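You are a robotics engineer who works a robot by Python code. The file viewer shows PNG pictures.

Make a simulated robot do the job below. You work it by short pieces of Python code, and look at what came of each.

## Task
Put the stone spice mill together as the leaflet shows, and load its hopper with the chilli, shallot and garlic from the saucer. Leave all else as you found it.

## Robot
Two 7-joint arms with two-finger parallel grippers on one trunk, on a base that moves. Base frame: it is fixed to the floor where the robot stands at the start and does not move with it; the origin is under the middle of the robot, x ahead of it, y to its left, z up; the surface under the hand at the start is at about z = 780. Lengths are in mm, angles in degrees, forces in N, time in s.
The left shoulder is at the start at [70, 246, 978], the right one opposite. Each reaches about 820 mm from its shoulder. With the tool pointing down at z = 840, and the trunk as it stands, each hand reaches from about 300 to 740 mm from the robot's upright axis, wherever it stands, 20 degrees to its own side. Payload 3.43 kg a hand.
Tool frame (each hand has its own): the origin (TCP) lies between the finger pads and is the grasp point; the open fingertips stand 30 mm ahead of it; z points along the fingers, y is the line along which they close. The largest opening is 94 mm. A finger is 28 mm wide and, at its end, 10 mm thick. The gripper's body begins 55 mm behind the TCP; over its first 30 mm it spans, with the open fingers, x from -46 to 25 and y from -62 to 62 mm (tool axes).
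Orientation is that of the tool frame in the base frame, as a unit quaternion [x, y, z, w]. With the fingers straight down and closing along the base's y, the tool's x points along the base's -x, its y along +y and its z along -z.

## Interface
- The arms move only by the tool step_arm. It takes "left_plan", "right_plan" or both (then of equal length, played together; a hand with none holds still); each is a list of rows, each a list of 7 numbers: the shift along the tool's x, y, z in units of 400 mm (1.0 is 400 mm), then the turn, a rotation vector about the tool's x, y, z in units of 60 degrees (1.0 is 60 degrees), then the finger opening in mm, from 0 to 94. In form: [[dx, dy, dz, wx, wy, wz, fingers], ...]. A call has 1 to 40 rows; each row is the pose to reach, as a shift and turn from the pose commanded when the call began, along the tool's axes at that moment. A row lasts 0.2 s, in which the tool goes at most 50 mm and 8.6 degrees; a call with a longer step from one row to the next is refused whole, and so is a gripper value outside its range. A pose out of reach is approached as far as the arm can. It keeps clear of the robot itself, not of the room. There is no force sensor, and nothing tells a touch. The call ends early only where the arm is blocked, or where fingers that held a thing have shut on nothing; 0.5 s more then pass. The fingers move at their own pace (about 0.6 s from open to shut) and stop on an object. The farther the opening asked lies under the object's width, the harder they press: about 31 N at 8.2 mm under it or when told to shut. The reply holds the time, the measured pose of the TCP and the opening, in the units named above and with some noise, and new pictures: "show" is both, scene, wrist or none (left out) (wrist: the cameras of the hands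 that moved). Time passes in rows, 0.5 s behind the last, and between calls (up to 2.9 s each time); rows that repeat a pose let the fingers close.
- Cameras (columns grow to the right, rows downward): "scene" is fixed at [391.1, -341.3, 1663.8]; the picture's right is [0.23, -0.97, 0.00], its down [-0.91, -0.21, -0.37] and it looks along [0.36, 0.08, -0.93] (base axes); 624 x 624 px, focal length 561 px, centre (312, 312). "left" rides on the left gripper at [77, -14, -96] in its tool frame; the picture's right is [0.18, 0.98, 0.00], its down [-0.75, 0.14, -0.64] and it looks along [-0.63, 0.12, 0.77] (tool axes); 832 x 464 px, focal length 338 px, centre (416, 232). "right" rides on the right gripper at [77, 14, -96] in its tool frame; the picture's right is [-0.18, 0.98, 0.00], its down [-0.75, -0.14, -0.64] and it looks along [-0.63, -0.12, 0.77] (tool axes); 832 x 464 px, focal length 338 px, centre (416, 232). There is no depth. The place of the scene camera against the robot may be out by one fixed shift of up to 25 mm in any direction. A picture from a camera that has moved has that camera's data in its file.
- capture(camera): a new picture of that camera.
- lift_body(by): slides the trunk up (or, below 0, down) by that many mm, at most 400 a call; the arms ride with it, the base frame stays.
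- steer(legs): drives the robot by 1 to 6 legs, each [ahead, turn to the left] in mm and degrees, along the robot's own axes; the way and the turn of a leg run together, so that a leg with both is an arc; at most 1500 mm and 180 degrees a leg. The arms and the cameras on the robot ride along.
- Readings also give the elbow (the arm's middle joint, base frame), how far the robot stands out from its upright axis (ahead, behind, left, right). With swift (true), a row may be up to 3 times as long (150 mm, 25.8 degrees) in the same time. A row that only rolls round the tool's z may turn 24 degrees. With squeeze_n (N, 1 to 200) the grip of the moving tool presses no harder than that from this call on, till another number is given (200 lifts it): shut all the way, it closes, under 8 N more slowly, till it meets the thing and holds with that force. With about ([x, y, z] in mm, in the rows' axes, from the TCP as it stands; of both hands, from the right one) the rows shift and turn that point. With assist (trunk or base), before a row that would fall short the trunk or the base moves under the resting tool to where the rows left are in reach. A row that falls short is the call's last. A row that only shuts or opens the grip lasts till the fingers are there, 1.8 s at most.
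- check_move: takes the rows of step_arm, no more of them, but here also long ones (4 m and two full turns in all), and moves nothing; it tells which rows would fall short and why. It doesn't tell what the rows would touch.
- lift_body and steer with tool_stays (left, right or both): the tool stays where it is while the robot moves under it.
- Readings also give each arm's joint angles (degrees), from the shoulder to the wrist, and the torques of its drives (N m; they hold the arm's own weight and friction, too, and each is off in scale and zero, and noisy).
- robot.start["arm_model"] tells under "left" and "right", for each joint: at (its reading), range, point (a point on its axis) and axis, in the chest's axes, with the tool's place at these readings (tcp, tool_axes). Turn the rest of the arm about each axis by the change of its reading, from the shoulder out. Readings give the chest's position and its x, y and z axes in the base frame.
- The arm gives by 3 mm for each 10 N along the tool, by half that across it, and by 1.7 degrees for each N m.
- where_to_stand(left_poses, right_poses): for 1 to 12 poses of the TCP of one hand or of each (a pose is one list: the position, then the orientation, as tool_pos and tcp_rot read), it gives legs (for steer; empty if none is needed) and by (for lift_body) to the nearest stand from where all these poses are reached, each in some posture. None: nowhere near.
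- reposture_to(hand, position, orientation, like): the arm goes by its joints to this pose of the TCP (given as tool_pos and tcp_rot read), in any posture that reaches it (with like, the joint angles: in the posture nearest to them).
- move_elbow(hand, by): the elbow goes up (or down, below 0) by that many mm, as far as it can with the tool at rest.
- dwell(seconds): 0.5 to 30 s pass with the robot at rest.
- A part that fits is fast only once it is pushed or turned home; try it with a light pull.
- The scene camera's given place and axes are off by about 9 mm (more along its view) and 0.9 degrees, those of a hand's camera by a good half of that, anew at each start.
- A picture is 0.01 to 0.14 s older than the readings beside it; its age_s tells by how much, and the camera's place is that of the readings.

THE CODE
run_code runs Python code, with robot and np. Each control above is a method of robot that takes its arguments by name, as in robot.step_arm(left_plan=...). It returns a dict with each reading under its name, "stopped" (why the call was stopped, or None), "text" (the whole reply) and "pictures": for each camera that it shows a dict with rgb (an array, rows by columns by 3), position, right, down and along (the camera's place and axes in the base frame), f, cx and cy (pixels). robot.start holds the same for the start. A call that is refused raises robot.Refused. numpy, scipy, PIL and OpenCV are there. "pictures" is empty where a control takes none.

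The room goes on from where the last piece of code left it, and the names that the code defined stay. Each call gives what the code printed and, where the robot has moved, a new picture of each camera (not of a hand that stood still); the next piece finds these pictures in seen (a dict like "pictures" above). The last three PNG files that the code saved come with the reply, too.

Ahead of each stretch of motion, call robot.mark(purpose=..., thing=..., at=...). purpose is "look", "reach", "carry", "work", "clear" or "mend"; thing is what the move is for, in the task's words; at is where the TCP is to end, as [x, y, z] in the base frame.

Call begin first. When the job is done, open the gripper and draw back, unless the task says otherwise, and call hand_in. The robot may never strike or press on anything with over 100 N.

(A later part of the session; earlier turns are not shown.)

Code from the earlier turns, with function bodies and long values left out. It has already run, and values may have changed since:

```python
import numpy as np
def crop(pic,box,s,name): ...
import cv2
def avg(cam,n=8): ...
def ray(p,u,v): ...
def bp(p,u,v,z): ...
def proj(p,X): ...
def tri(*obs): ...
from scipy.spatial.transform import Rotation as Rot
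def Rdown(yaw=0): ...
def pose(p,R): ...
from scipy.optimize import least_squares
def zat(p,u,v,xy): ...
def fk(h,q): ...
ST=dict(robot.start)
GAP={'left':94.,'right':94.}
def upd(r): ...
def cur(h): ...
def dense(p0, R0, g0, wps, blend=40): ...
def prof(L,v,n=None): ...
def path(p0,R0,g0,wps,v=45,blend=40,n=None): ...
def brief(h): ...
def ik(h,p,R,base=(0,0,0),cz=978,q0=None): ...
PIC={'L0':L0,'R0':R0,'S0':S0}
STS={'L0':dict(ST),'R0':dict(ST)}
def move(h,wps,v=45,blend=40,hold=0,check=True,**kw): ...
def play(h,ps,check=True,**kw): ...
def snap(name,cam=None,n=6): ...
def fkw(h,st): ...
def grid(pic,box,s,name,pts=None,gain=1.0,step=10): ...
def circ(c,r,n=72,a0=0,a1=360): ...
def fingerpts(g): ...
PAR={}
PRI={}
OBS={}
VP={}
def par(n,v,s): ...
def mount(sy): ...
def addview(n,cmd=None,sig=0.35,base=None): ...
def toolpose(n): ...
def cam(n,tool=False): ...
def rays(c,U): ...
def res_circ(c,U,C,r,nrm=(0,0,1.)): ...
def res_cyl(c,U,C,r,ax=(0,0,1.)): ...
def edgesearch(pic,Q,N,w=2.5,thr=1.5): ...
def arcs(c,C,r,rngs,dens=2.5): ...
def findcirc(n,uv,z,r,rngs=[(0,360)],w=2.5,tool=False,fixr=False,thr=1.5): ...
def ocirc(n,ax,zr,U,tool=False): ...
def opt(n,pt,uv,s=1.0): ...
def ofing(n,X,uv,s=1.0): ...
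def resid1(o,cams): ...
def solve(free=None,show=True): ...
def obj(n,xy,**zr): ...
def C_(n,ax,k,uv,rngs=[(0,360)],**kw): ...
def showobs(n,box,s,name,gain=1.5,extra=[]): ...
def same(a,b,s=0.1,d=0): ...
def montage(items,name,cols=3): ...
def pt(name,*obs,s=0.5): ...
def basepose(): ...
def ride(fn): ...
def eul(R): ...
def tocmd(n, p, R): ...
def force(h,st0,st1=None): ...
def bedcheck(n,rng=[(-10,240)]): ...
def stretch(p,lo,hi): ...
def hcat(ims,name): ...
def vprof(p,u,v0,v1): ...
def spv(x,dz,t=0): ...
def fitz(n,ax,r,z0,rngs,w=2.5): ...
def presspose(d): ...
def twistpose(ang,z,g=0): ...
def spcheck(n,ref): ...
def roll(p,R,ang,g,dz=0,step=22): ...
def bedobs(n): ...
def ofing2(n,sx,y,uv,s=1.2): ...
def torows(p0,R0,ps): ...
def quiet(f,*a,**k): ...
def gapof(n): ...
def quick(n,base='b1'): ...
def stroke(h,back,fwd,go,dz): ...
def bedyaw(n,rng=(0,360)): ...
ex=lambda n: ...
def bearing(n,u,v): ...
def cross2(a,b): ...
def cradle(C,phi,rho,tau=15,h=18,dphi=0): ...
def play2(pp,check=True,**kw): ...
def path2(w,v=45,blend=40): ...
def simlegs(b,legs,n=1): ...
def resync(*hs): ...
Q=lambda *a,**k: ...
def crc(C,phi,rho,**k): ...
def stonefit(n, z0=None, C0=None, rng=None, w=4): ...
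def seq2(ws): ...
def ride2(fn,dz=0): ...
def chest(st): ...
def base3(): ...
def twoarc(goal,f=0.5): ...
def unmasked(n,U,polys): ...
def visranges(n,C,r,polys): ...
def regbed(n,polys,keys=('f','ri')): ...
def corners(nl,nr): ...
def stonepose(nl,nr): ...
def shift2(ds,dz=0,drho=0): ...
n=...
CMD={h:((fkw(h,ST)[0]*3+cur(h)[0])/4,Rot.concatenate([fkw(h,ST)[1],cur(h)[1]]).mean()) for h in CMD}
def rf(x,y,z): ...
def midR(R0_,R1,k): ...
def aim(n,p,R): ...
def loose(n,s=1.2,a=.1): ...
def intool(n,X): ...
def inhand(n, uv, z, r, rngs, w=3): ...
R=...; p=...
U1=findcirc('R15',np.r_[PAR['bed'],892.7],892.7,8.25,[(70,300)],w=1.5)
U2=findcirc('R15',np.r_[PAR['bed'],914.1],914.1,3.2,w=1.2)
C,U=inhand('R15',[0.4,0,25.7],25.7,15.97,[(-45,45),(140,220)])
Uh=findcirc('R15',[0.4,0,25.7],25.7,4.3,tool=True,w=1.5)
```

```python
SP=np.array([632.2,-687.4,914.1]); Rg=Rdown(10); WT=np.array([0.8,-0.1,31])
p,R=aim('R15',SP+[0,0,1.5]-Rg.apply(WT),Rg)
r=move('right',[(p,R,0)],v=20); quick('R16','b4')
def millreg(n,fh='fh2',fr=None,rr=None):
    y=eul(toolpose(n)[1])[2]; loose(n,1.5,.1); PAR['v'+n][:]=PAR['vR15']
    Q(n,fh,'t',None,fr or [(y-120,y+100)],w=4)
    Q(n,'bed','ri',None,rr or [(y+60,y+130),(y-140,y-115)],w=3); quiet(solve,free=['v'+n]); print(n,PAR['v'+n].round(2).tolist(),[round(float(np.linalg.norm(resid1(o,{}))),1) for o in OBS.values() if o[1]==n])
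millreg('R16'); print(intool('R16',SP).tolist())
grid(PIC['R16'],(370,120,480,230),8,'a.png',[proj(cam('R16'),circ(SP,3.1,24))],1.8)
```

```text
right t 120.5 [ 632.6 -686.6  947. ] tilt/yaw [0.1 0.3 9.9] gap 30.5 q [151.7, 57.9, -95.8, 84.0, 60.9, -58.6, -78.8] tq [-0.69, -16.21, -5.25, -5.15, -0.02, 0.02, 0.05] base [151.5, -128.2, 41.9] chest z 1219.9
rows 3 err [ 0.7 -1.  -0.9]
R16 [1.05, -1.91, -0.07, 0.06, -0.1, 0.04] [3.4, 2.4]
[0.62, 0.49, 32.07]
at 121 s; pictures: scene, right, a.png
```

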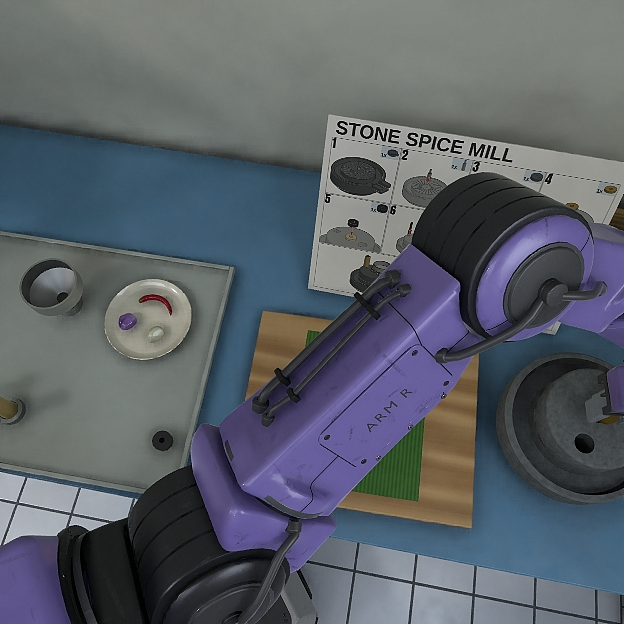

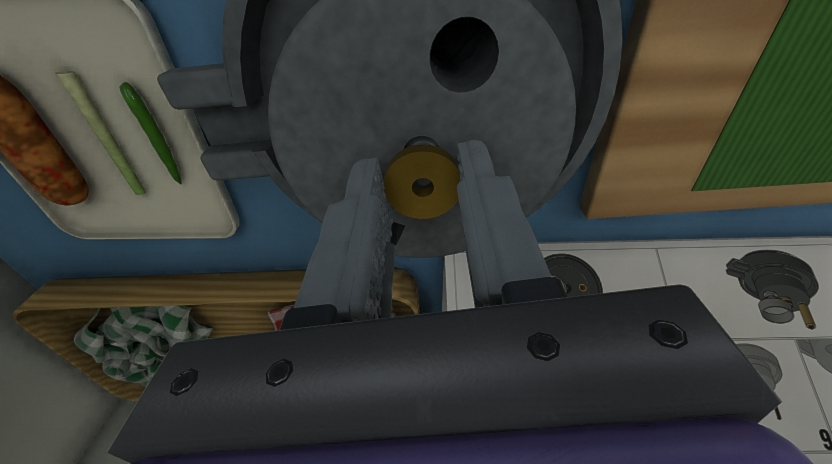

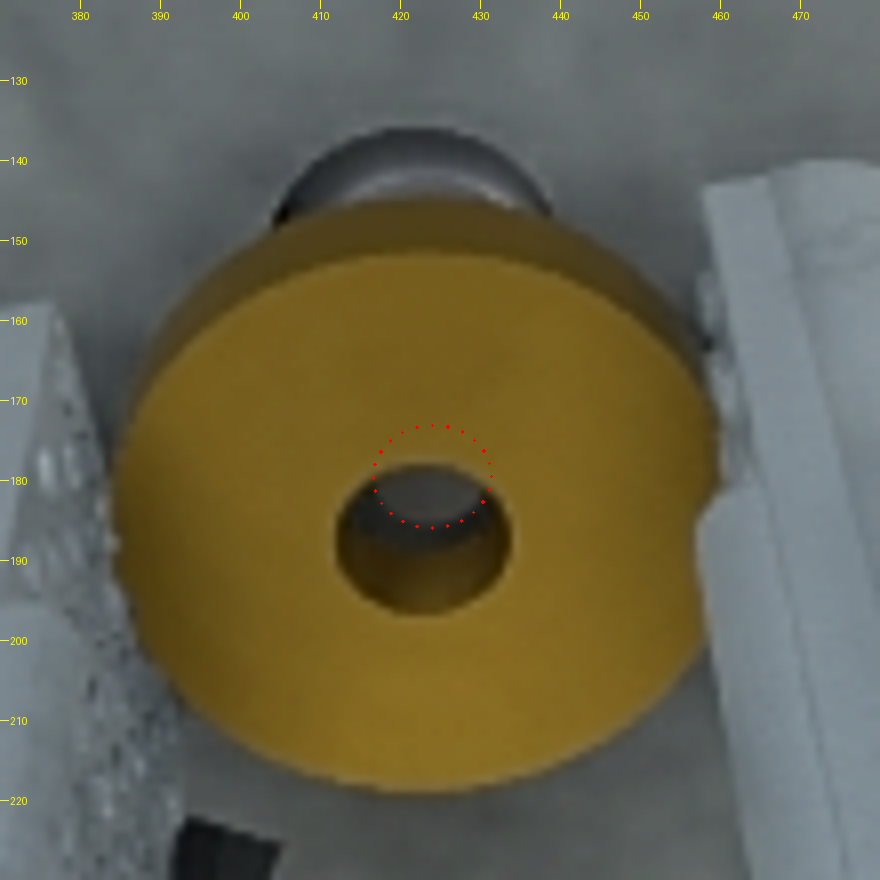

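```python
p,R=CMD['right']; p=p+R.apply([0,0.55,0])
r=play('right',[(p+[0,0,-d],R,0) for d in(0.7,2.5,5,9,14,19,22.2)]); quick('R17','b4'); millreg('R17')
print(intool('R17',SP).tolist(),force('right',STS['R16']))
C,U=inhand('R17',[0.8,0,25.7],25.7,15.97,[(-45,45),(130,160),(200,230)])
grid(PIC['R17'],(370,120,480,230),7,'a.png',[proj(cam('R17'),circ(SP,3.1,24)),U],1.8)
```

```text
right t 122.3 [ 632.8 -686.1  925.7] tilt/yaw [-0.2  0.4 10. ] gap 30.5 q [151.2, 60.4, -93.9, 83.0, 60.2, -55.9, -79.5] tq [0.06, -14.06, -4.2, -4.25, 0.05, 0.05, 0.02] base [151.5, -128.2, 41.9] chest z 1220.7
rows 7 err [ 1. -1.  0.]
R17 [0.02, -0.79, -0.28, 0.11, -0.07, 0.05] [3.7, 2.4]
[0.68, -0.54, 11.8] (array([-0.2,  0.1,  5.3]), [-0.02, 0.07, -0.02])
R17 in hand [0.87, -0.05, 25.58] 36 rms 0.09
at 122 s; pictures: scene, right, a.png
```

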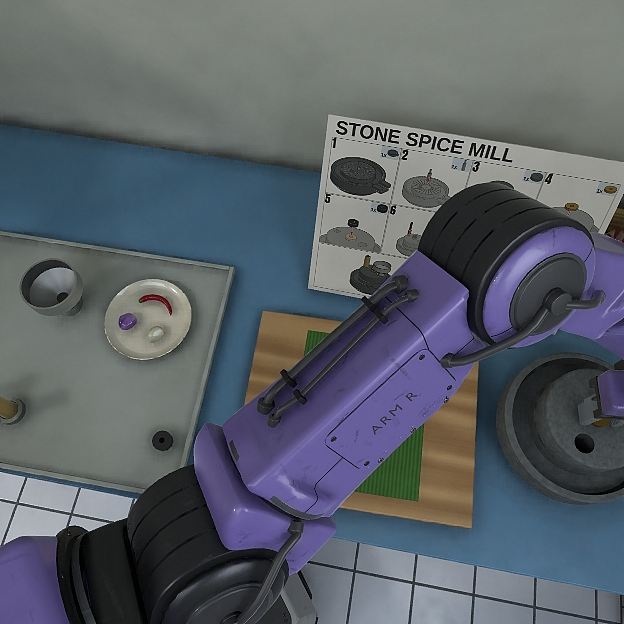

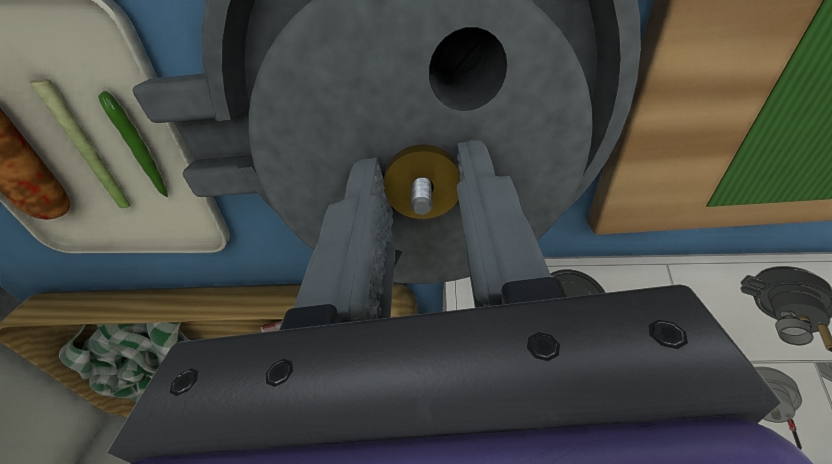

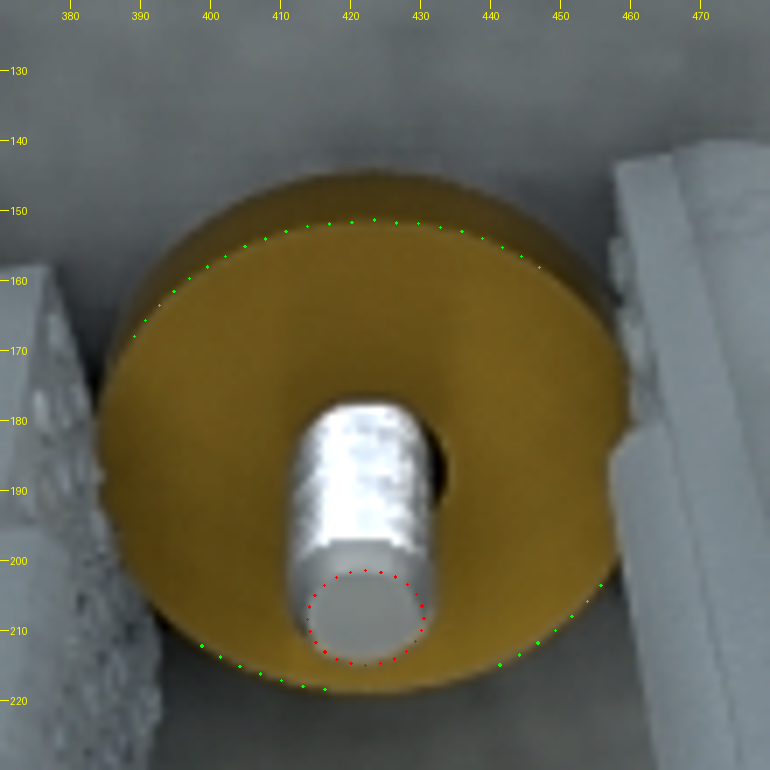

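```python
print(ST["right joints allow a turn about the tool's z of"])
p,R=CMD['right']; robot.mark(purpose='clear',thing='washer',at=(p+[0,0,50]).round(1).tolist())
play('right',[(p,R,50)])
robot.mark(purpose='reach',thing='nut',at=[478.5,-85,820])
r=move('right',[(p+[0,0,60],R,52),([660,-460,975],Rdown(25),54),([630,-200,930],Rdown(48),54),([478.8,-85.3,890],Rdown(62),54),([478.8,-85.3,848],Rdown(62),54)],blend=[25,110,100,25]); quick('R18','b4')
loose('R18'); C_('R18','nu','i',None,w=4); solve(free=['vR18'],show=['v']); print(intool('R18',np.r_[PAR['nu'],802.3]).tolist())
showobs('R18',(360,100,490,220),8,'a.png',3,[proj(cam('R18'),circ([*PAR['nu'],802.3],16,36))])
```

```text
[250.0, -100.0]
right t 122.9 [ 633.1 -684.7  925.7] tilt/yaw [-0.1  0.2 10.1] gap 49.6 q [151.4, 60.4, -94.0, 83.1, 60.3, -55.8, -79.8] tq [-0.36, -14.84, -5.34, -3.56, -0.21, 0.01, -0.01] base [151.5, -128.2, 41.9] chest z 1220.6
rows 1 err [1.3 0.4 0. ]
CHECK right hand would fall short: row 16, 17 (row 16: joint 4 at its end (1 is at the shoulder); short by 11.0 mm and 1.0 degrees; another posture of the arm reaches the last pose; with assist the robot looks for a place from which the rows are in reach)
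Traceback (most recent call last):
  File "code59", line 6, in <module>
    r=move('right',[(p+[0,0,60],R,52),([660,-460,975],Rdown(25),54),([630,-200,930],Rdown(48),54),([478.8,-85.3,890],Rdown(62),54),([478.8,-85.3,848],Rdown(62),54)],blend=[25,110,100,25]); quick('R18','b4')
  File "code6", line 6, in move
    return play(h,ps,check,**kw)
  File "code6", line 11, in play
    if 'every row is in reach' not in c['text']: print('CHECK',c['text']); raise RuntimeError('reach')
                                                                           ^^^^^^^^^^^^^^^^^^^^^^^^^^^
RuntimeError: reach
at 123 s; pictures: scene, right
```

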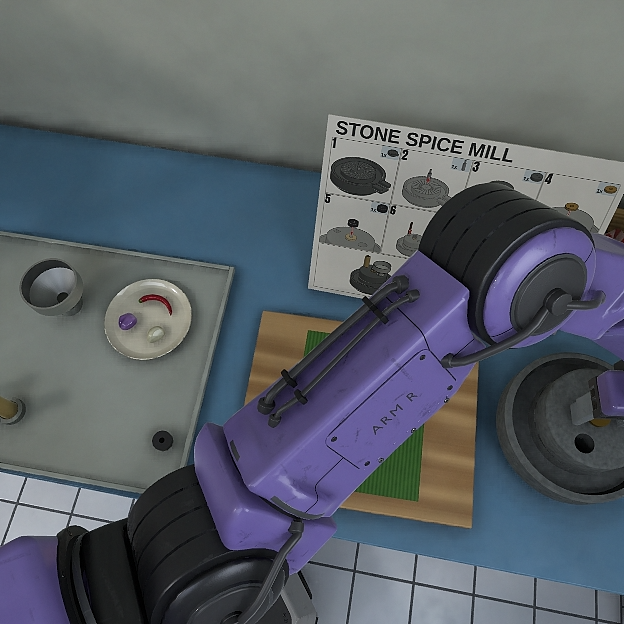

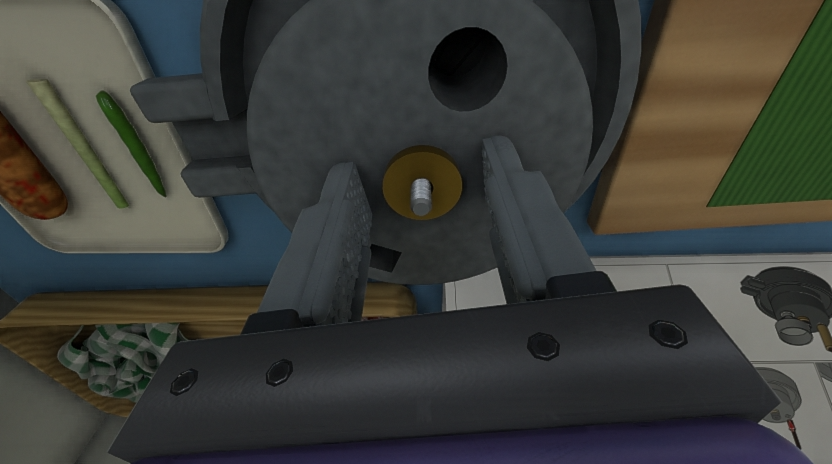

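```python
quick('R17b','b4')
p,R=CMD['right']
r=move('right',[(p+[0,0,60],R,52),([665,-460,960],Rdown(25),54),([635,-150,875],Rdown(50),54),([478.8,-85.3,848],Rdown(62),54)],blend=[25,110,90]); quick('R18','b4')
loose('R18'); C_('R18','nu','i',None,w=4); solve(free=['vR18'],show=['v']); print(intool('R18',np.r_[PAR['nu'],802.3]).tolist())
showobs('R18',(360,100,490,220),8,'a.png',3,[proj(cam('R18'),circ([*PAR['nu'],802.3],16,36))])
```

```text
right t 127.4 [477.1 -84.7 848.4] tilt/yaw [-0.3  0.  61.8] gap 52.6 q [121.6, 15.2, 16.7, 138.8, 48.3, 31.5, -85.0] tq [10.36, 0.65, 2.4, 1.17, -0.04, 0.09, 0.08] base [151.5, -128.2, 41.9] chest z 1220.3
rows 20 err [-1.7  0.6  0.4]
R18 circ [478.84, -85.2, 4.16] z 802.2792983993099 n 24 / 24 rms 0.09
vR18 [0.32, 1.6, -2.66, -0.0, 0.01, -0.0] +- [0.3, 0.39, 0.85, 0.1, 0.1, 0.1]
bad []
[0.91, 0.32, 42.91]
at 127 s; pictures: scene, right, a.png
```

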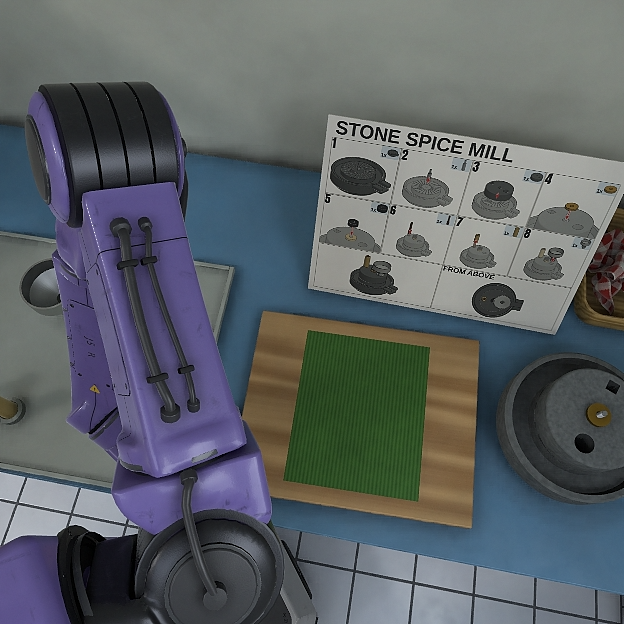

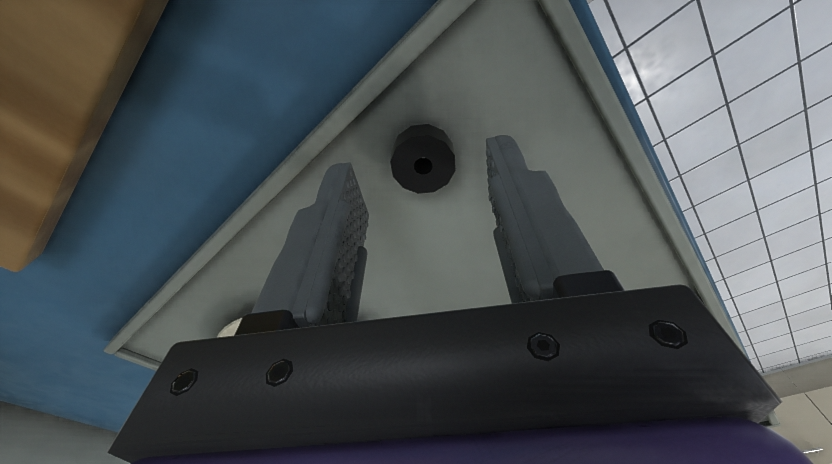

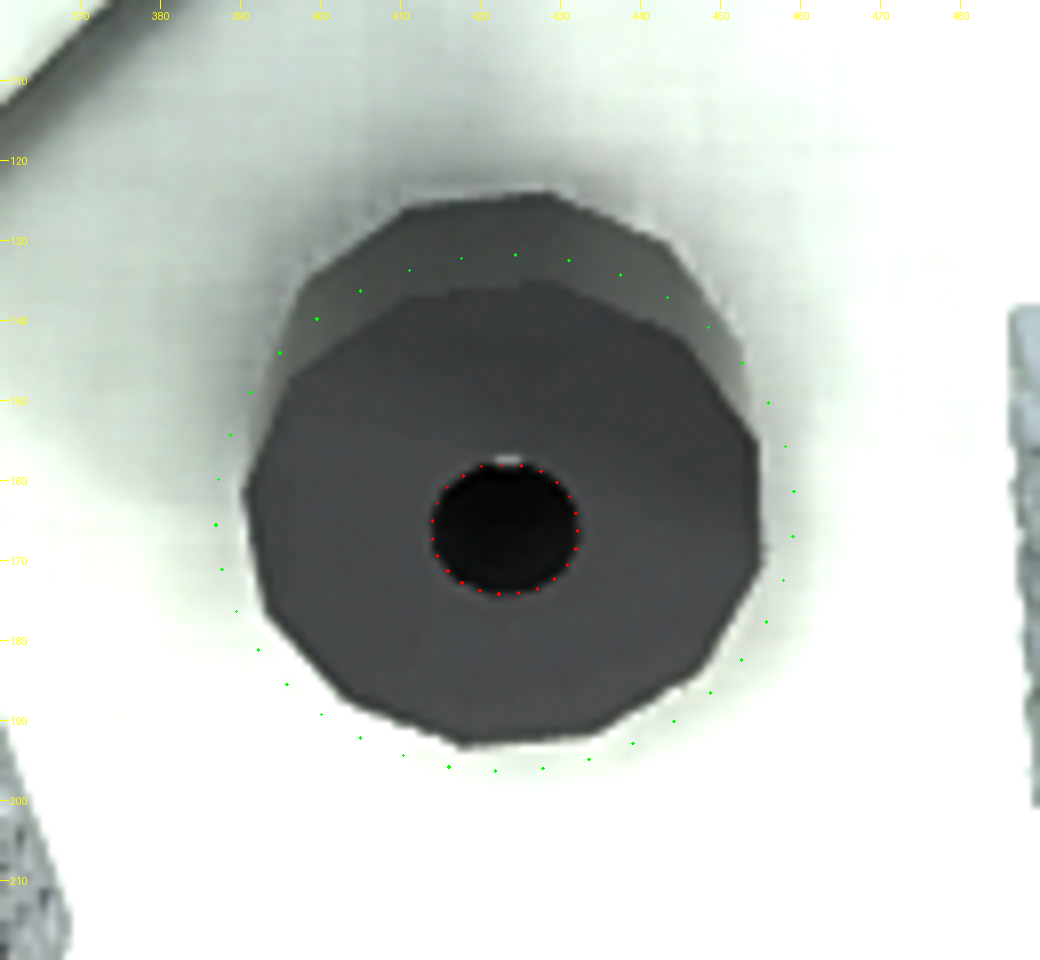

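```python
del OBS[('R18','nu_i','c')]; PAR['vR18'][:]=0
V=np.array([(428.5,135),(445,142),(454.7,155.7),(455.3,170.5),(447.3,183.7),(433.7,191.8),(417.8,193.3),(402.8,187.6),(393,176.3),(390.5,161.3),(396,147),(410.3,137.2)]); Vb=np.array([(428.5,124),(443.3,130.5),(397.7,135.5),(410.7,126.2)])
c=cam('R18'); Xb=np.array([bp(c,*v,786.7) for v in Vb])
zt=least_squares(lambda z:(np.array([bp(c,*v,z[0]) for v in V[[0,1,10,11]]])-Xb)[:,:2].ravel(),[800]).x[0]
X=np.array([bp(c,*v,zt) for v in V]); NC=X.mean(0); NR=np.linalg.norm(X-NC,axis=1).mean(); an=np.degrees(np.angle(np.exp(11j*np.arctan2(*(X-NC)[:,1::-1].T)).sum()))/11
print(zt,NC,NR,an,intool('R18',NC))
st=180/11; yaw=an-90+st*round((62-(an-90))/st); print(yaw); Rg=Rdown(yaw)
p,R=aim('R18',np.r_[NC[:2],786.7+3+29.7]-Rg.apply([0.5,0,0]),Rg)
ps=path(*CMD['right'],GAP['right'],[(p,R,44)],v=15); ps+=[(p,R,0)]
r=play('right',ps); quick('R19','b4'); print(force('right',STS['R18']),intool('R19',NC))
grid(PIC['R19'],(360,120,490,240),7,'a.png',None,3)
```

```text
798.7546161454179 [480.  -83.8 798.8] 15.255468827879321 -2.4779143240869903 [-2.3 -0.2 49.1]
54.794812948640285
right t 129.2 [481.  -83.3 818.1] tilt/yaw [ 0.3 -0.  54.8] gap 28.2 q [114.2, 17.9, 17.6, 134.2, 44.2, 34.3, -79.3] tq [10.75, -0.43, 2.61, 1.31, 0.07, 0.07, 0.04] base [151.5, -128.2, 41.9] chest z 1220.3
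rows 6 err [ 0.4 -0.3 -1.4]
(array([ 0.3, -0.5, -1.3]), [0.26, 0.01, -0.03]) [ 0.8  0.4 20.4]
at 129 s; pictures: scene, right, a.png
```

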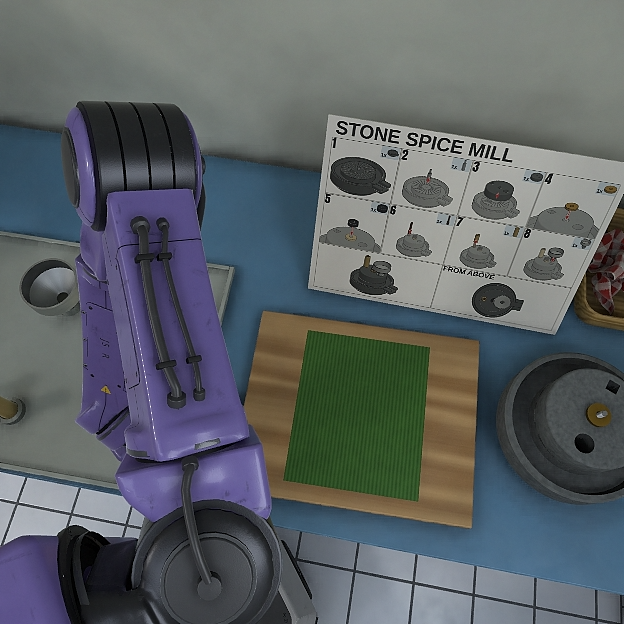

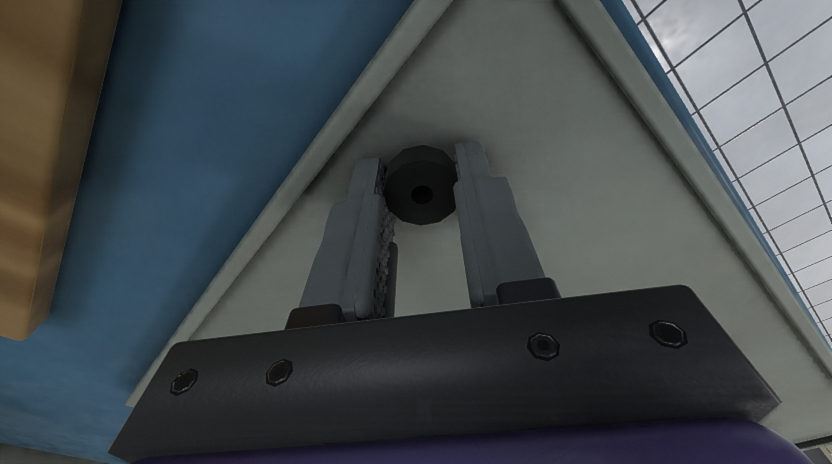

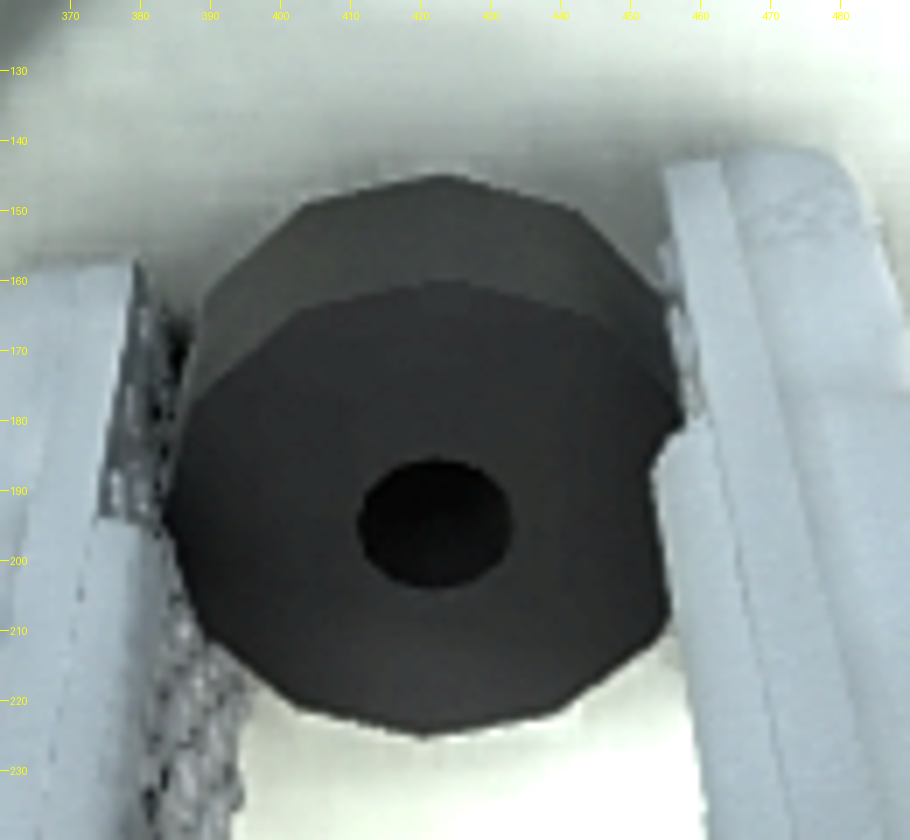

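```python
p,R=CMD['right']; robot.mark(purpose='carry',thing='nut',at=[632,-687,938])
r=move('right',[(p+[0,0,35],R,0),([635,-150,880],Rdown(60),0),([665,-460,975],Rdown(72),0),([631.6,-686.5,990],Rdown(85),0),([631.6,-686.5,953],Rdown(85),0)],blend=[15,90,110,20]); quick('R20','b4')
print(ST["right joints allow a turn about the tool's z of"])
```

```text
right t 133.7 [ 631.2 -688.2  951.5] tilt/yaw [ 0.  -0.2 84.9] gap 28.2 q [153.3, 57.4, -97.0, 84.3, 60.4, -58.8, -153.8] tq [-0.72, -15.85, -5.13, -5.4, 0.03, 0.17, 0.0] base [151.5, -128.2, 41.9] chest z 1220.6
rows 20 err [-0.4 -1.7 -1.5]
[330.0, -20.0]
at 134 s; pictures: scene, right
```

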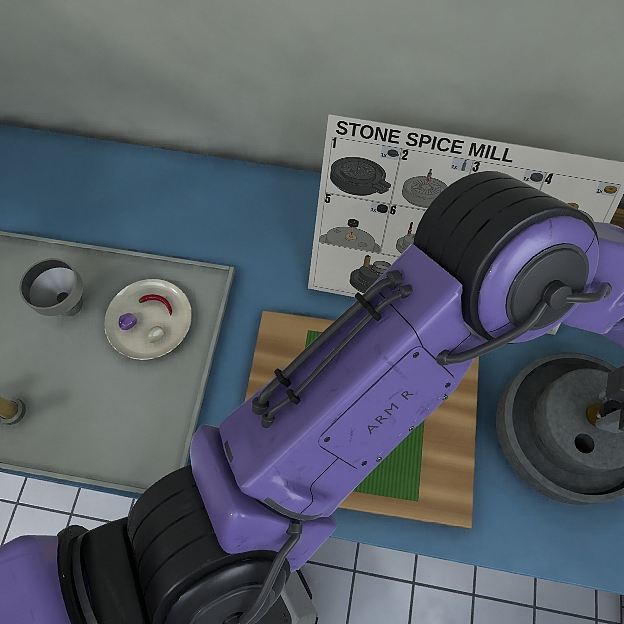

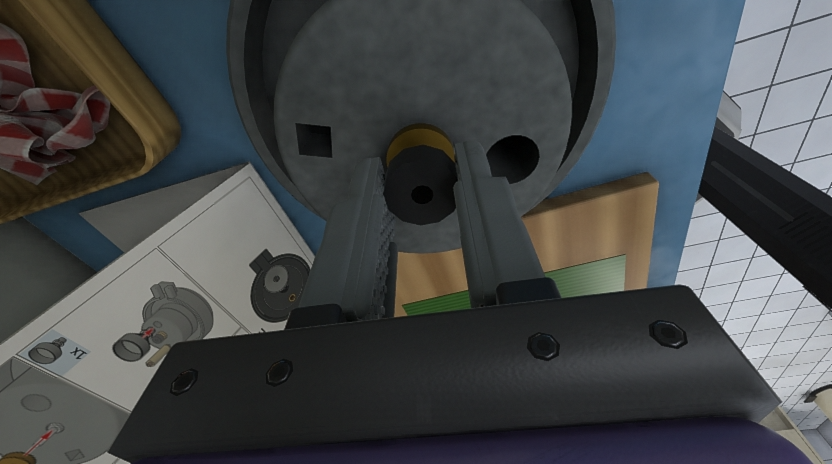

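```python
for i,(a,b) in enumerate([((473.3,227),(353.5,258.3)),((499.3,228),(374.8,253.5)),((493.3,242.5),(365,240)),((470.3,241.2),(342,245.5))]):
    print(bp(cam('L30'),*a,892.7),bp(cam('R11'),*b,892.7))
SQ=[((473.3,227),(374.8,253.5)),((499.3,228),(353.5,258.3)),((493.3,242.5),(342,245.5)),((470.3,241.2),(365,240))]
SQC=np.array([(bp(cam('L30'),*a,892.7)+bp(cam('R11'),*b,892.7))/2 for a,b in SQ]); print(SQC.mean(0),np.linalg.norm(SQC-np.roll(SQC,1,0),axis=1))
def handmask(g):
    d=(g-30)*1.25
    return [[(0,464),(105,450),(140,355),(165,332),(280-1.5*d,318),(325-1.1*d,201),(345-d,198),(355-d,157),(380-d,152),(400,141),(455+d,138-.2*d),(485+d,137-.2*d),(495+d,172-.2*d),(512+1.3*d,172-.2*d),(568+2*d,286-.3*d),(690,283),(785,400),(832,464)]]
def res_sq(c,U,ctr,ang,half,z):
    def g(U):
        D=rays(c,U); X=c['position']+D*((z-c['position'][2])/D[:,2])[:,None]; L=Rot.from_euler('z',-ang,degrees=True).apply(X-np.r_[ctr,z]); return np.abs(L[:,:2]).max(1)-half
    a=g(U); return a/np.hypot(g(U+[.1,0])-a,g(U+[0,.1])-a)*0.1
def sqobs(n,name,polys,w=3):
    c=cam(n); x,y,ang,half=PAR[name]; z=PAR['fh2_t'][0]; Qs=[];Ns=[]
    for k in range(4):
        Rk=Rot.from_euler('z',ang+90*k,degrees=True); P_=proj(c,np.array([x,y,z])+Rk.apply([[half,t,0] for t in np.linspace(-5.5,5.5,7)])); T=P_[-1]-P_[0]; T/=np.linalg.norm(T); Qs+=list(P_); Ns+=[[-T[1],T[0]]]*7
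    Qs=np.array(Qs);Ns=np.array(Ns); m=unmasked(n,Qs,polys); U=edgesearch(c,Qs[m],Ns[m],w)
    if len(U)>5: OBS[(n,name,'s')]=('x',n,lambda:res_sq(cam(n),U,PAR[name][:2],PAR[name][2],PAR[name][3],PAR['fh2_t'][0])/.25*min(1,np.sqrt(8/len(U))),(name,'v'+n,'m'+n[0],'fh2_t',VP[n][2]))
    return U
par('sq',[*SQC.mean(0)[:2],-21,7.7],[10,10,10,2]); sqobs('L30','sq',[]); sqobs('R11','sq',[]); solve(free=['sq'])
def millreg(n,polys=None,fh='fh2',sq='sq',init=None,show=False):
    polys=polys or handmask(STS[n]['right_finger_gap']); loose(n,1.5,.1); PAR['v'+n][:]=[.8,-1.3,0,0,0,0] if init is None else init; Us=[]
    for w in(4,1.5):
        Us=[]
        for ax,k in(('bed','ri'),(fh,'t')):
            if ax is None: continue
            z,rr=PAR[ax+'_'+k]; rg=visranges(n,np.r_[PAR[ax],z],rr,polys+([cv2.convexHull(np.float32(np.r_[proj(cam(n),circ([*PAR['bed'],892],70)),proj(cam(n),circ([*PAR['bed'],847],70))]))[:,0],proj(cam(n),np.r_[PAR['bed'],842]+Rot.from_euler('z',-85.7,degrees=True).apply([[90,-16,0],[90,16,0],[120,16,0],[120,-16,0]]))] if ax=='bed' else []))
            if rg:
                c=cam(n); U=edgesearch(c,*arcs(c,np.r_[PAR[ax],z],rr,rg),w,1.5)
                if len(U)>4: ocirc(n,ax,ax+'_'+k,U); Us.append(U)
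        if sq: Us.append(sqobs(n,sq,polys,w))
        quiet(solve,free=['v'+n])
    print(n,PAR['v'+n].round(2).tolist(),[round(float(np.linalg.norm(resid1(o,{}))),1) for o in OBS.values() if o[1]==n],'spindle tip in tool',intool(n,SP).tolist(),eul(toolpose(n)[1]))
    return Us
Us=millreg('R20'); Uh=findcirc('R20',[0.8,0,20.4],20.4,4.3,tool=True,w=2)
grid(PIC['R20'],(210,0,640,270),3.5,'a.png',Us+[Uh,proj(cam('R20'),circ([*SP[:2],895],16,36))],2.2)
```

```text
[ 674.  -697.1  892.7] [ 689.  -703.   892.7]
[ 689.4 -702.6  892.7] [ 674.8 -697.1  892.7]
[ 683.1 -717.2  892.7] [ 668.5 -711.7  892.7]
[ 668.8 -711.7  892.7] [ 683.1 -717.7  892.7]
[ 678.8 -707.3  892.7] [15.7 15.8 15.9 15.6]
sq [678.89, -707.3, -22.43, 7.72] +- [0.07, 0.09, 0.82, 0.05]
bad []
R20 [0.75, -2.01, 0.31, -0.02, 0.03, 0.03] [1.5, 1.6, 4.5] spindle tip in tool [-0.83, -0.62, 37.34] [-0.01, -0.19, 84.86]
R20 circ [0.88, -0.39, 4.31] z 20.4 n 25 / 25 rms 0.11
at 134 s; pictures: a.png
```

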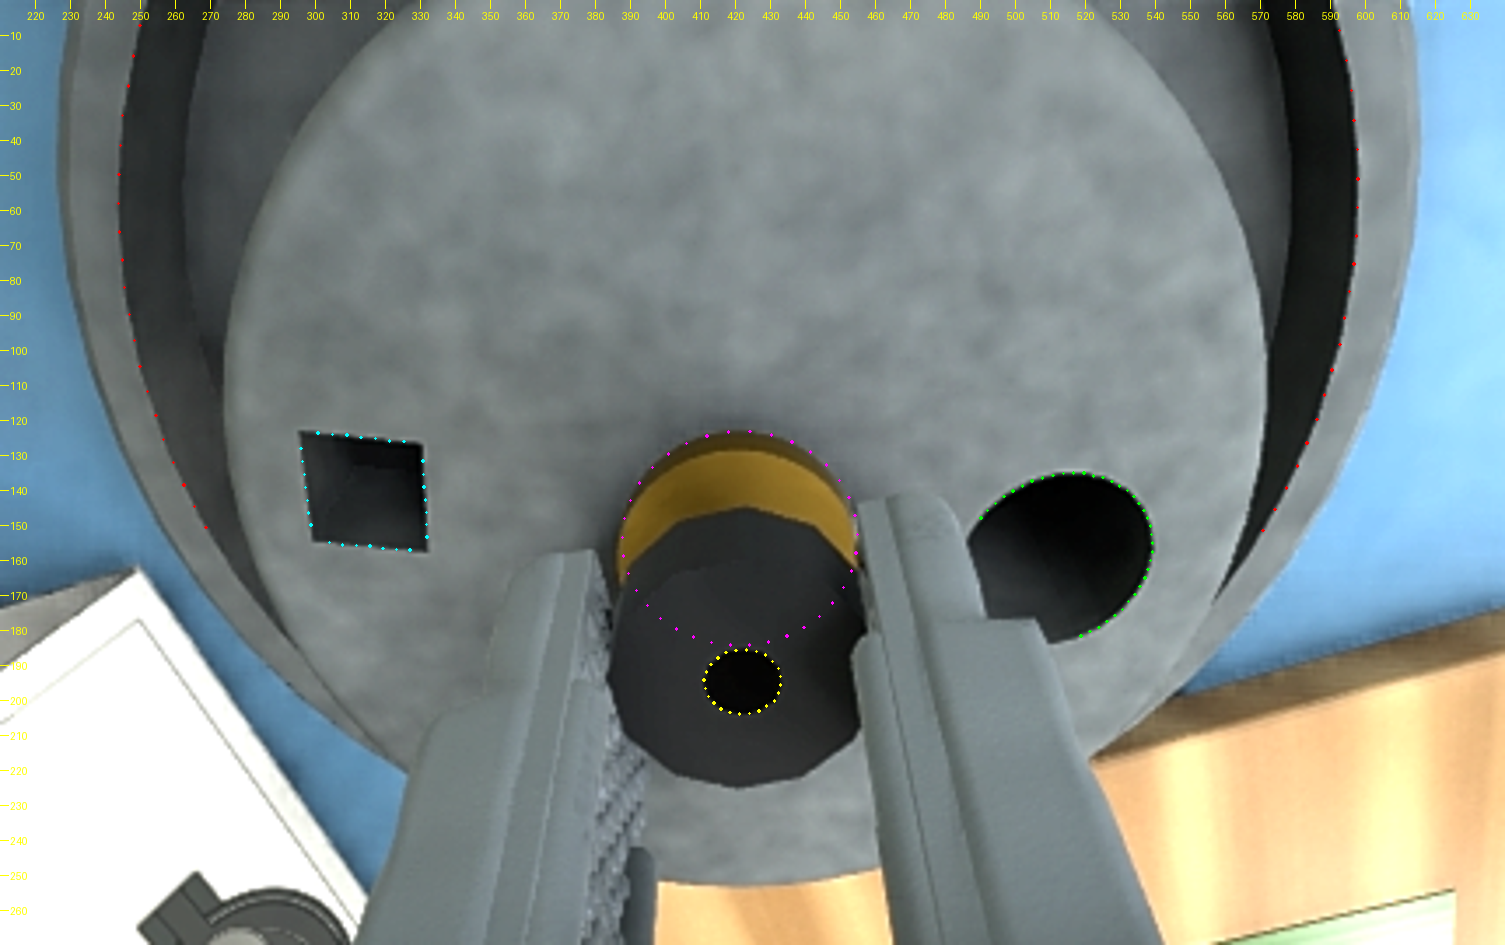

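```python
p,R=CMD['right']; p=p+R.apply([-1.7,-0.25,0])
robot.mark(purpose='work',thing='nut',at=[float(p[0]),float(p[1]),933])
r=play('right',[(p+[0,0,-d],R,0) for d in(2,4,6,9,12,15)]); quick('R21','b4'); Us=millreg('R21'); print(force('right',STS['R20']))
Uh=findcirc('R21',[0.8,0,20.4],20.4,4.3,tool=True,w=2)
grid(PIC['R21'],(360,120,490,240),6,'a.png',[Uh,proj(cam('R21'),circ(SP,3.1,24))],3)
```

```text
right t 135.3 [ 630.8 -683.8  937.7] tilt/yaw [ 0.1 -0.2 84.9] gap 28.2 q [153.0, 58.8, -95.6, 84.0, 59.8, -56.9, -154.1] tq [-0.74, -14.02, -5.12, -5.08, 0.04, 0.42, 0.1] base [151.6, -128.2, 41.9] chest z 1220.9
rows 6 err [-1.2  1.  -0.3]
R21 [1.08, -1.12, 0.09, -0.03, 0.02, 0.03] [1.7, 2.2, 5.1] spindle tip in tool [2.52, -0.23, 24.25] [0.05, -0.17, 84.87]
(array([0. , 2.2, 3.9]), [-0.13, -0.04, 0.09])
R21 circ [0.93, -0.38, 4.3] z 20.4 n 21 / 21 rms 0.21
at 135 s; pictures: scene, right, a.png
```

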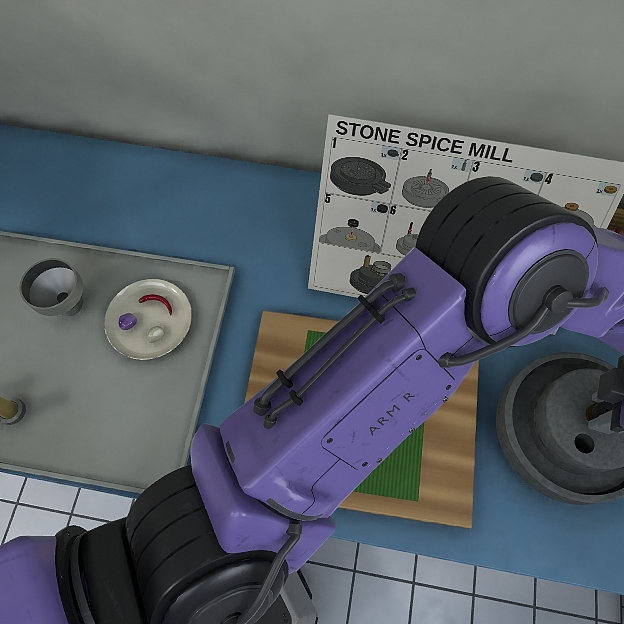

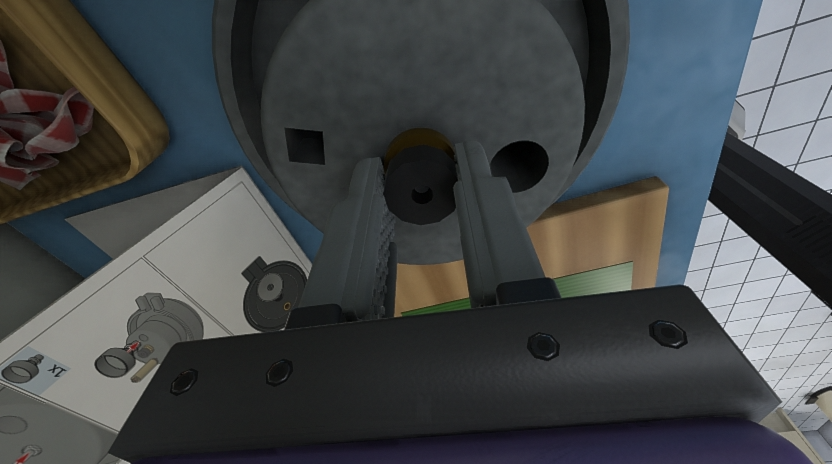

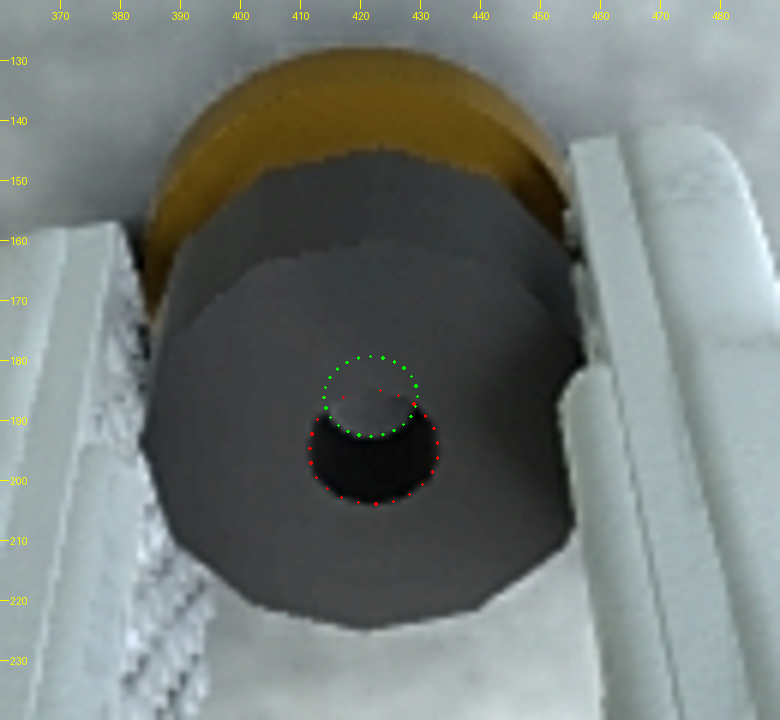

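```python
def rollabout(p,R,ax,ang,g,dz,step=23.5):
    A=p+R.apply(ax); return [(q-p+A-Rk.apply(ax),Rk,g) for q,Rk,g in roll(p,R,ang,g,dz,step)]
p,R=CMD['right']; ax=np.array([2.45,-0.3,0]); NAX=(p+R.apply(ax))[:2]
ps=[(p+[0,0,-1.5],R,0)]+rollabout(p+[0,0,-1.5],R,ax,315,0,-1.1)
r=play('right',ps); quick('R22','b4'); Us=millreg('R22'); print(force('right',STS['R20']),ST["right joints allow a turn about the tool's z of"])
Uh=findcirc('R22',[2.4,0,18],18,4.2,tool=True,w=2)
grid(PIC['R22'],(360,120,490,240),6,'a.png',[Uh,proj(cam('R22'),circ(SP,3.1,24))],3)
```

```text
right t 139.2 [ 630.  -685.6  936.6] tilt/yaw [  0.    0.  130.4] gap 28.2 q [130.1, 59.4, -87.5, 83.9, 80.4, -66.6, 155.7] tq [-0.27, -8.74, -6.01, -2.43, -0.13, 0.57, 0.1] base [151.6, -128.2, 41.9] chest z 1221.1
rows 17 err [-0.3  0.   1.2]
R22 [-0.14, -1.73, -0.14, -0.02, 0.04, -0.02] [2.2, 5.3] spindle tip in tool [2.67, -0.33, 23.03] [0.1, -0.03, 130.25]
(array([7.1, 6.2, 9.1]), [-0.58, 0.91, 0.14]) [10.0, -340.0]
R22 circ [2.54, -0.17, 4.19] z 18 n 24 / 24 rms 0.18
at 139 s; pictures: scene, right, a.png
```

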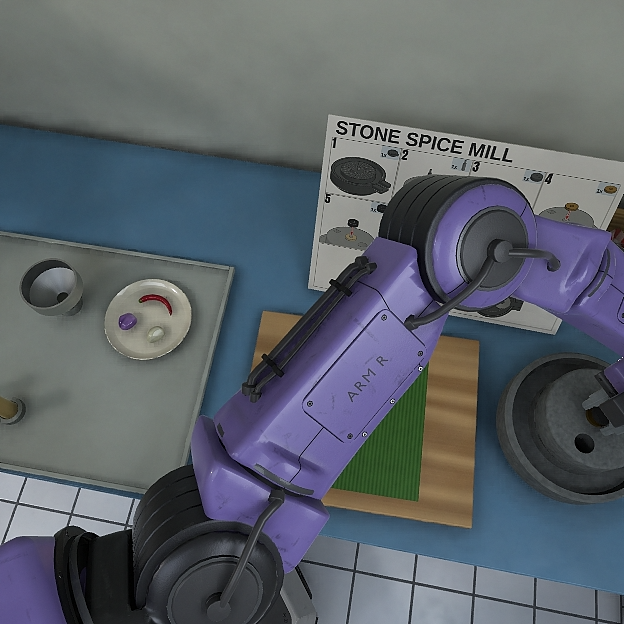

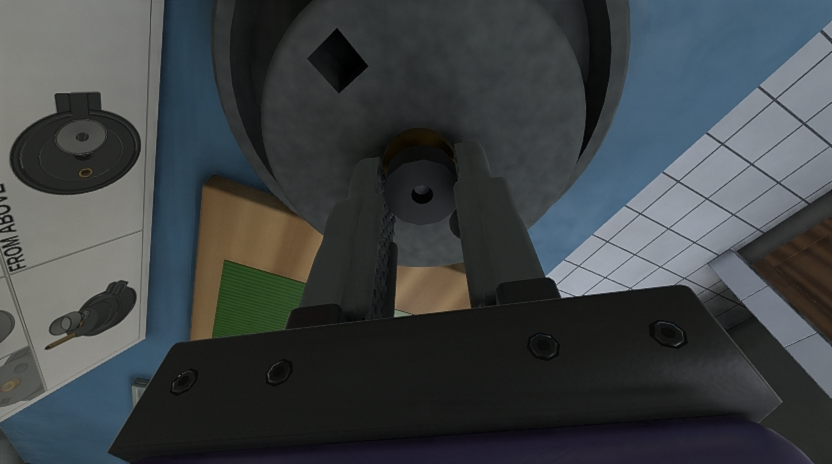

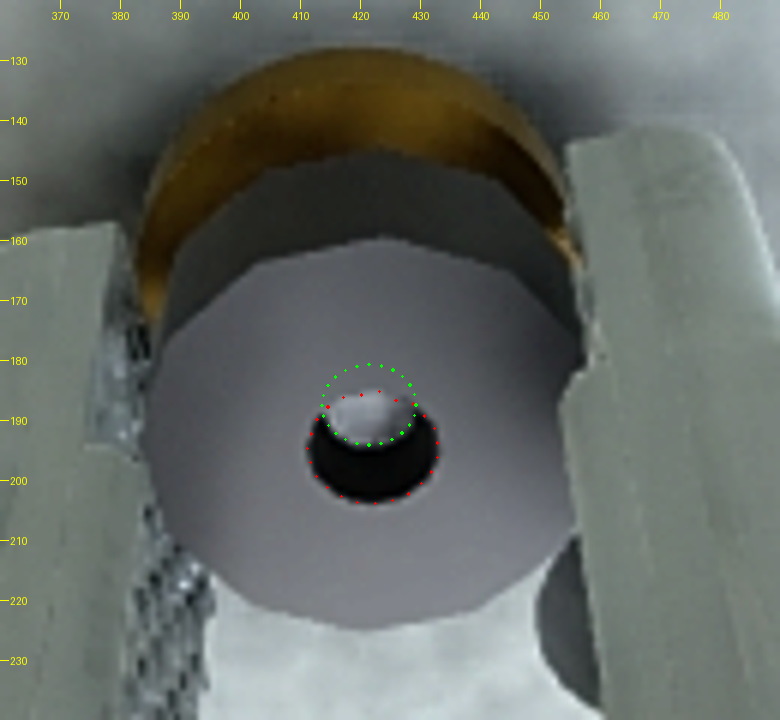

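```python
def nuttop(n):
    quiet(millreg,n); c=cam(n); z0=nuttop.z
    for w in(3,1.5,1.5):
        y=eul(toolpose(n)[1])[2]; U=edgesearch(c,*arcs(c,np.r_[SP[:2],z0],14.75,[(y-45,y+45),(y+135,y+225)]),w,.8)
        z0=least_squares(lambda x:res_circ(c,U,np.r_[SP[:2],x],14.75),[z0],loss='soft_l1',f_scale=.5).x[0]
    print(n,'nut top',round(z0,2),'tip in tool',intool(n,SP).tolist(),'yaw lag',round(((eul(toolpose(n)[1])[2]-eul(CMD['right'][1])[2]+180)%360-180),2),'tq7',STS[n]['right_joint torques'][6]); nuttop.z=z0-1; return z0
nuttop.z=919; nuttop('R22')
p,R=CMD['right']; p1=np.r_[NAX,941]
ps=[(p+[0,0,2.5],R,0),(p+[0,0,2.5],R,48)]+roll(p1,R,-322,48,0,23.5); ps+=[ps[-1][:2]+(0,)]; ps+=roll(*ps[-1][:2],322,0,-1.1,23.5)
play('right',ps); quick('R23','b4'); z=nuttop('R23')
for i in range(2):
    stroke('right',322,322,48,-1.1); n='R%d'%(24+i); quick(n,'b4'); z1=nuttop(n)
    if z-z1<0.5: break
    z=z1
grid(PIC[n],(360,120,490,240),6,'a.png',[proj(cam(n),circ(SP,3.1,24))],3)
```

```text
R22 nut top 919.34 tip in tool [2.67, -0.33, 23.03] yaw lag 0.25 tq7 0.1
Traceback (most recent call last):
  File "code66", line 11, in <module>
    play('right',ps); quick('R23','b4'); z=nuttop('R23')
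    ~~~~^^^^^^^^^^^^
  File "code6", line 12, in play
    r=upd(robot.step_arm(**{h+'_plan':rows},**kw)); CMD[h]=ps[-1][:2]; GAP[h]=ps[-1][2]
          ~~~~~~~~~~~~~~^^^^^^^^^^^^^^^^^^^^^^^^^
Refused: row 3 steps farther than a row can; nothing moved
at 139 s; pictures: scene
```

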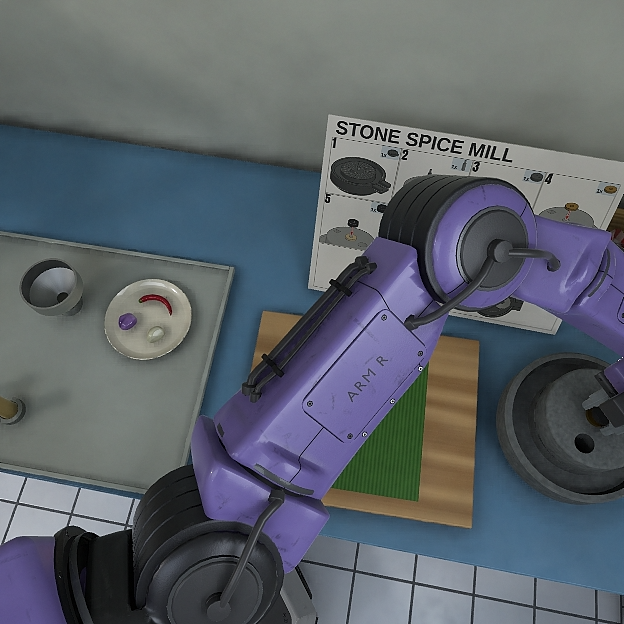

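```python
p,R=CMD['right']; p1=np.r_[NAX,941]; pa=p+[0,0,2.5]
bk=roll(p1,R,-322,48,0,23.5); bk=[(pa+(p1-pa)*min(1,(i+1)/8),Rk,g) for i,(q,Rk,g) in enumerate(bk)]
ps=[(pa,R,0),(pa,R,48)]+bk; ps+=[ps[-1][:2]+(0,)]; ps+=roll(*ps[-1][:2],322,0,-1.1,23.5)
play('right',ps); quick('R23','b4'); z=nuttop('R23')
for i in range(2):
    stroke('right',322,322,48,-1.1); n='R%d'%(24+i); quick(n,'b4'); z1=nuttop(n)
    if z-z1<0.5: break
    z=z1
grid(PIC[n],(360,120,490,240),6,'a.png',[proj(cam(n),circ(SP,3.1,24))],3)
```

```text
right t 147.5 [ 632.7 -687.2  939.1] tilt/yaw [ -0.2   0.2 129.9] gap 28.6 q [128.4, 59.2, -87.2, 83.8, 82.4, -67.7, 155.9] tq [-0.64, -9.53, -7.55, -3.06, -0.14, 0.0, 0.12] base [151.5, -128.2, 41.9] chest z 1220.0
rows 35 err [ 0.6  0.1 -0.8]
R23 nut top 918.29 tip in tool [-0.73, -0.39, 24.4] yaw lag -0.16 tq7 0.12
right t 155.7 [ 631.6 -687.   936.1] tilt/yaw [ -0.1   0.2 129.9] gap 28.9 q [129.4, 59.5, -87.4, 83.6, 81.4, -67.0, 155.8] tq [0.44, -9.93, -7.97, -3.31, -0.16, -0.02, 0.13] base [151.5, -128.2, 41.9] chest z 1220.2
rows 34 err [-0.5  0.3 -2.7]
R24 nut top 917.24 tip in tool [-0.99, -0.3, 22.95] yaw lag -0.04 tq7 0.13
right t 163.8 [ 632.5 -687.   934.5] tilt/yaw [ -0.1   0.2 130.1] gap 28.6 q [129.2, 59.5, -87.2, 83.6, 81.5, -67.0, 155.8] tq [0.35, -9.78, -8.02, -3.3, -0.07, 0.02, 0.1] base [151.5, -128.2, 41.9] chest z 1219.5
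rows 34 err [ 0.4  0.3 -3.2]
R25 nut top 916.12 tip in tool [-0.73, -0.28, 21.66] yaw lag 0.02 tq7 0.1
at 164 s; pictures: scene, a.png
```

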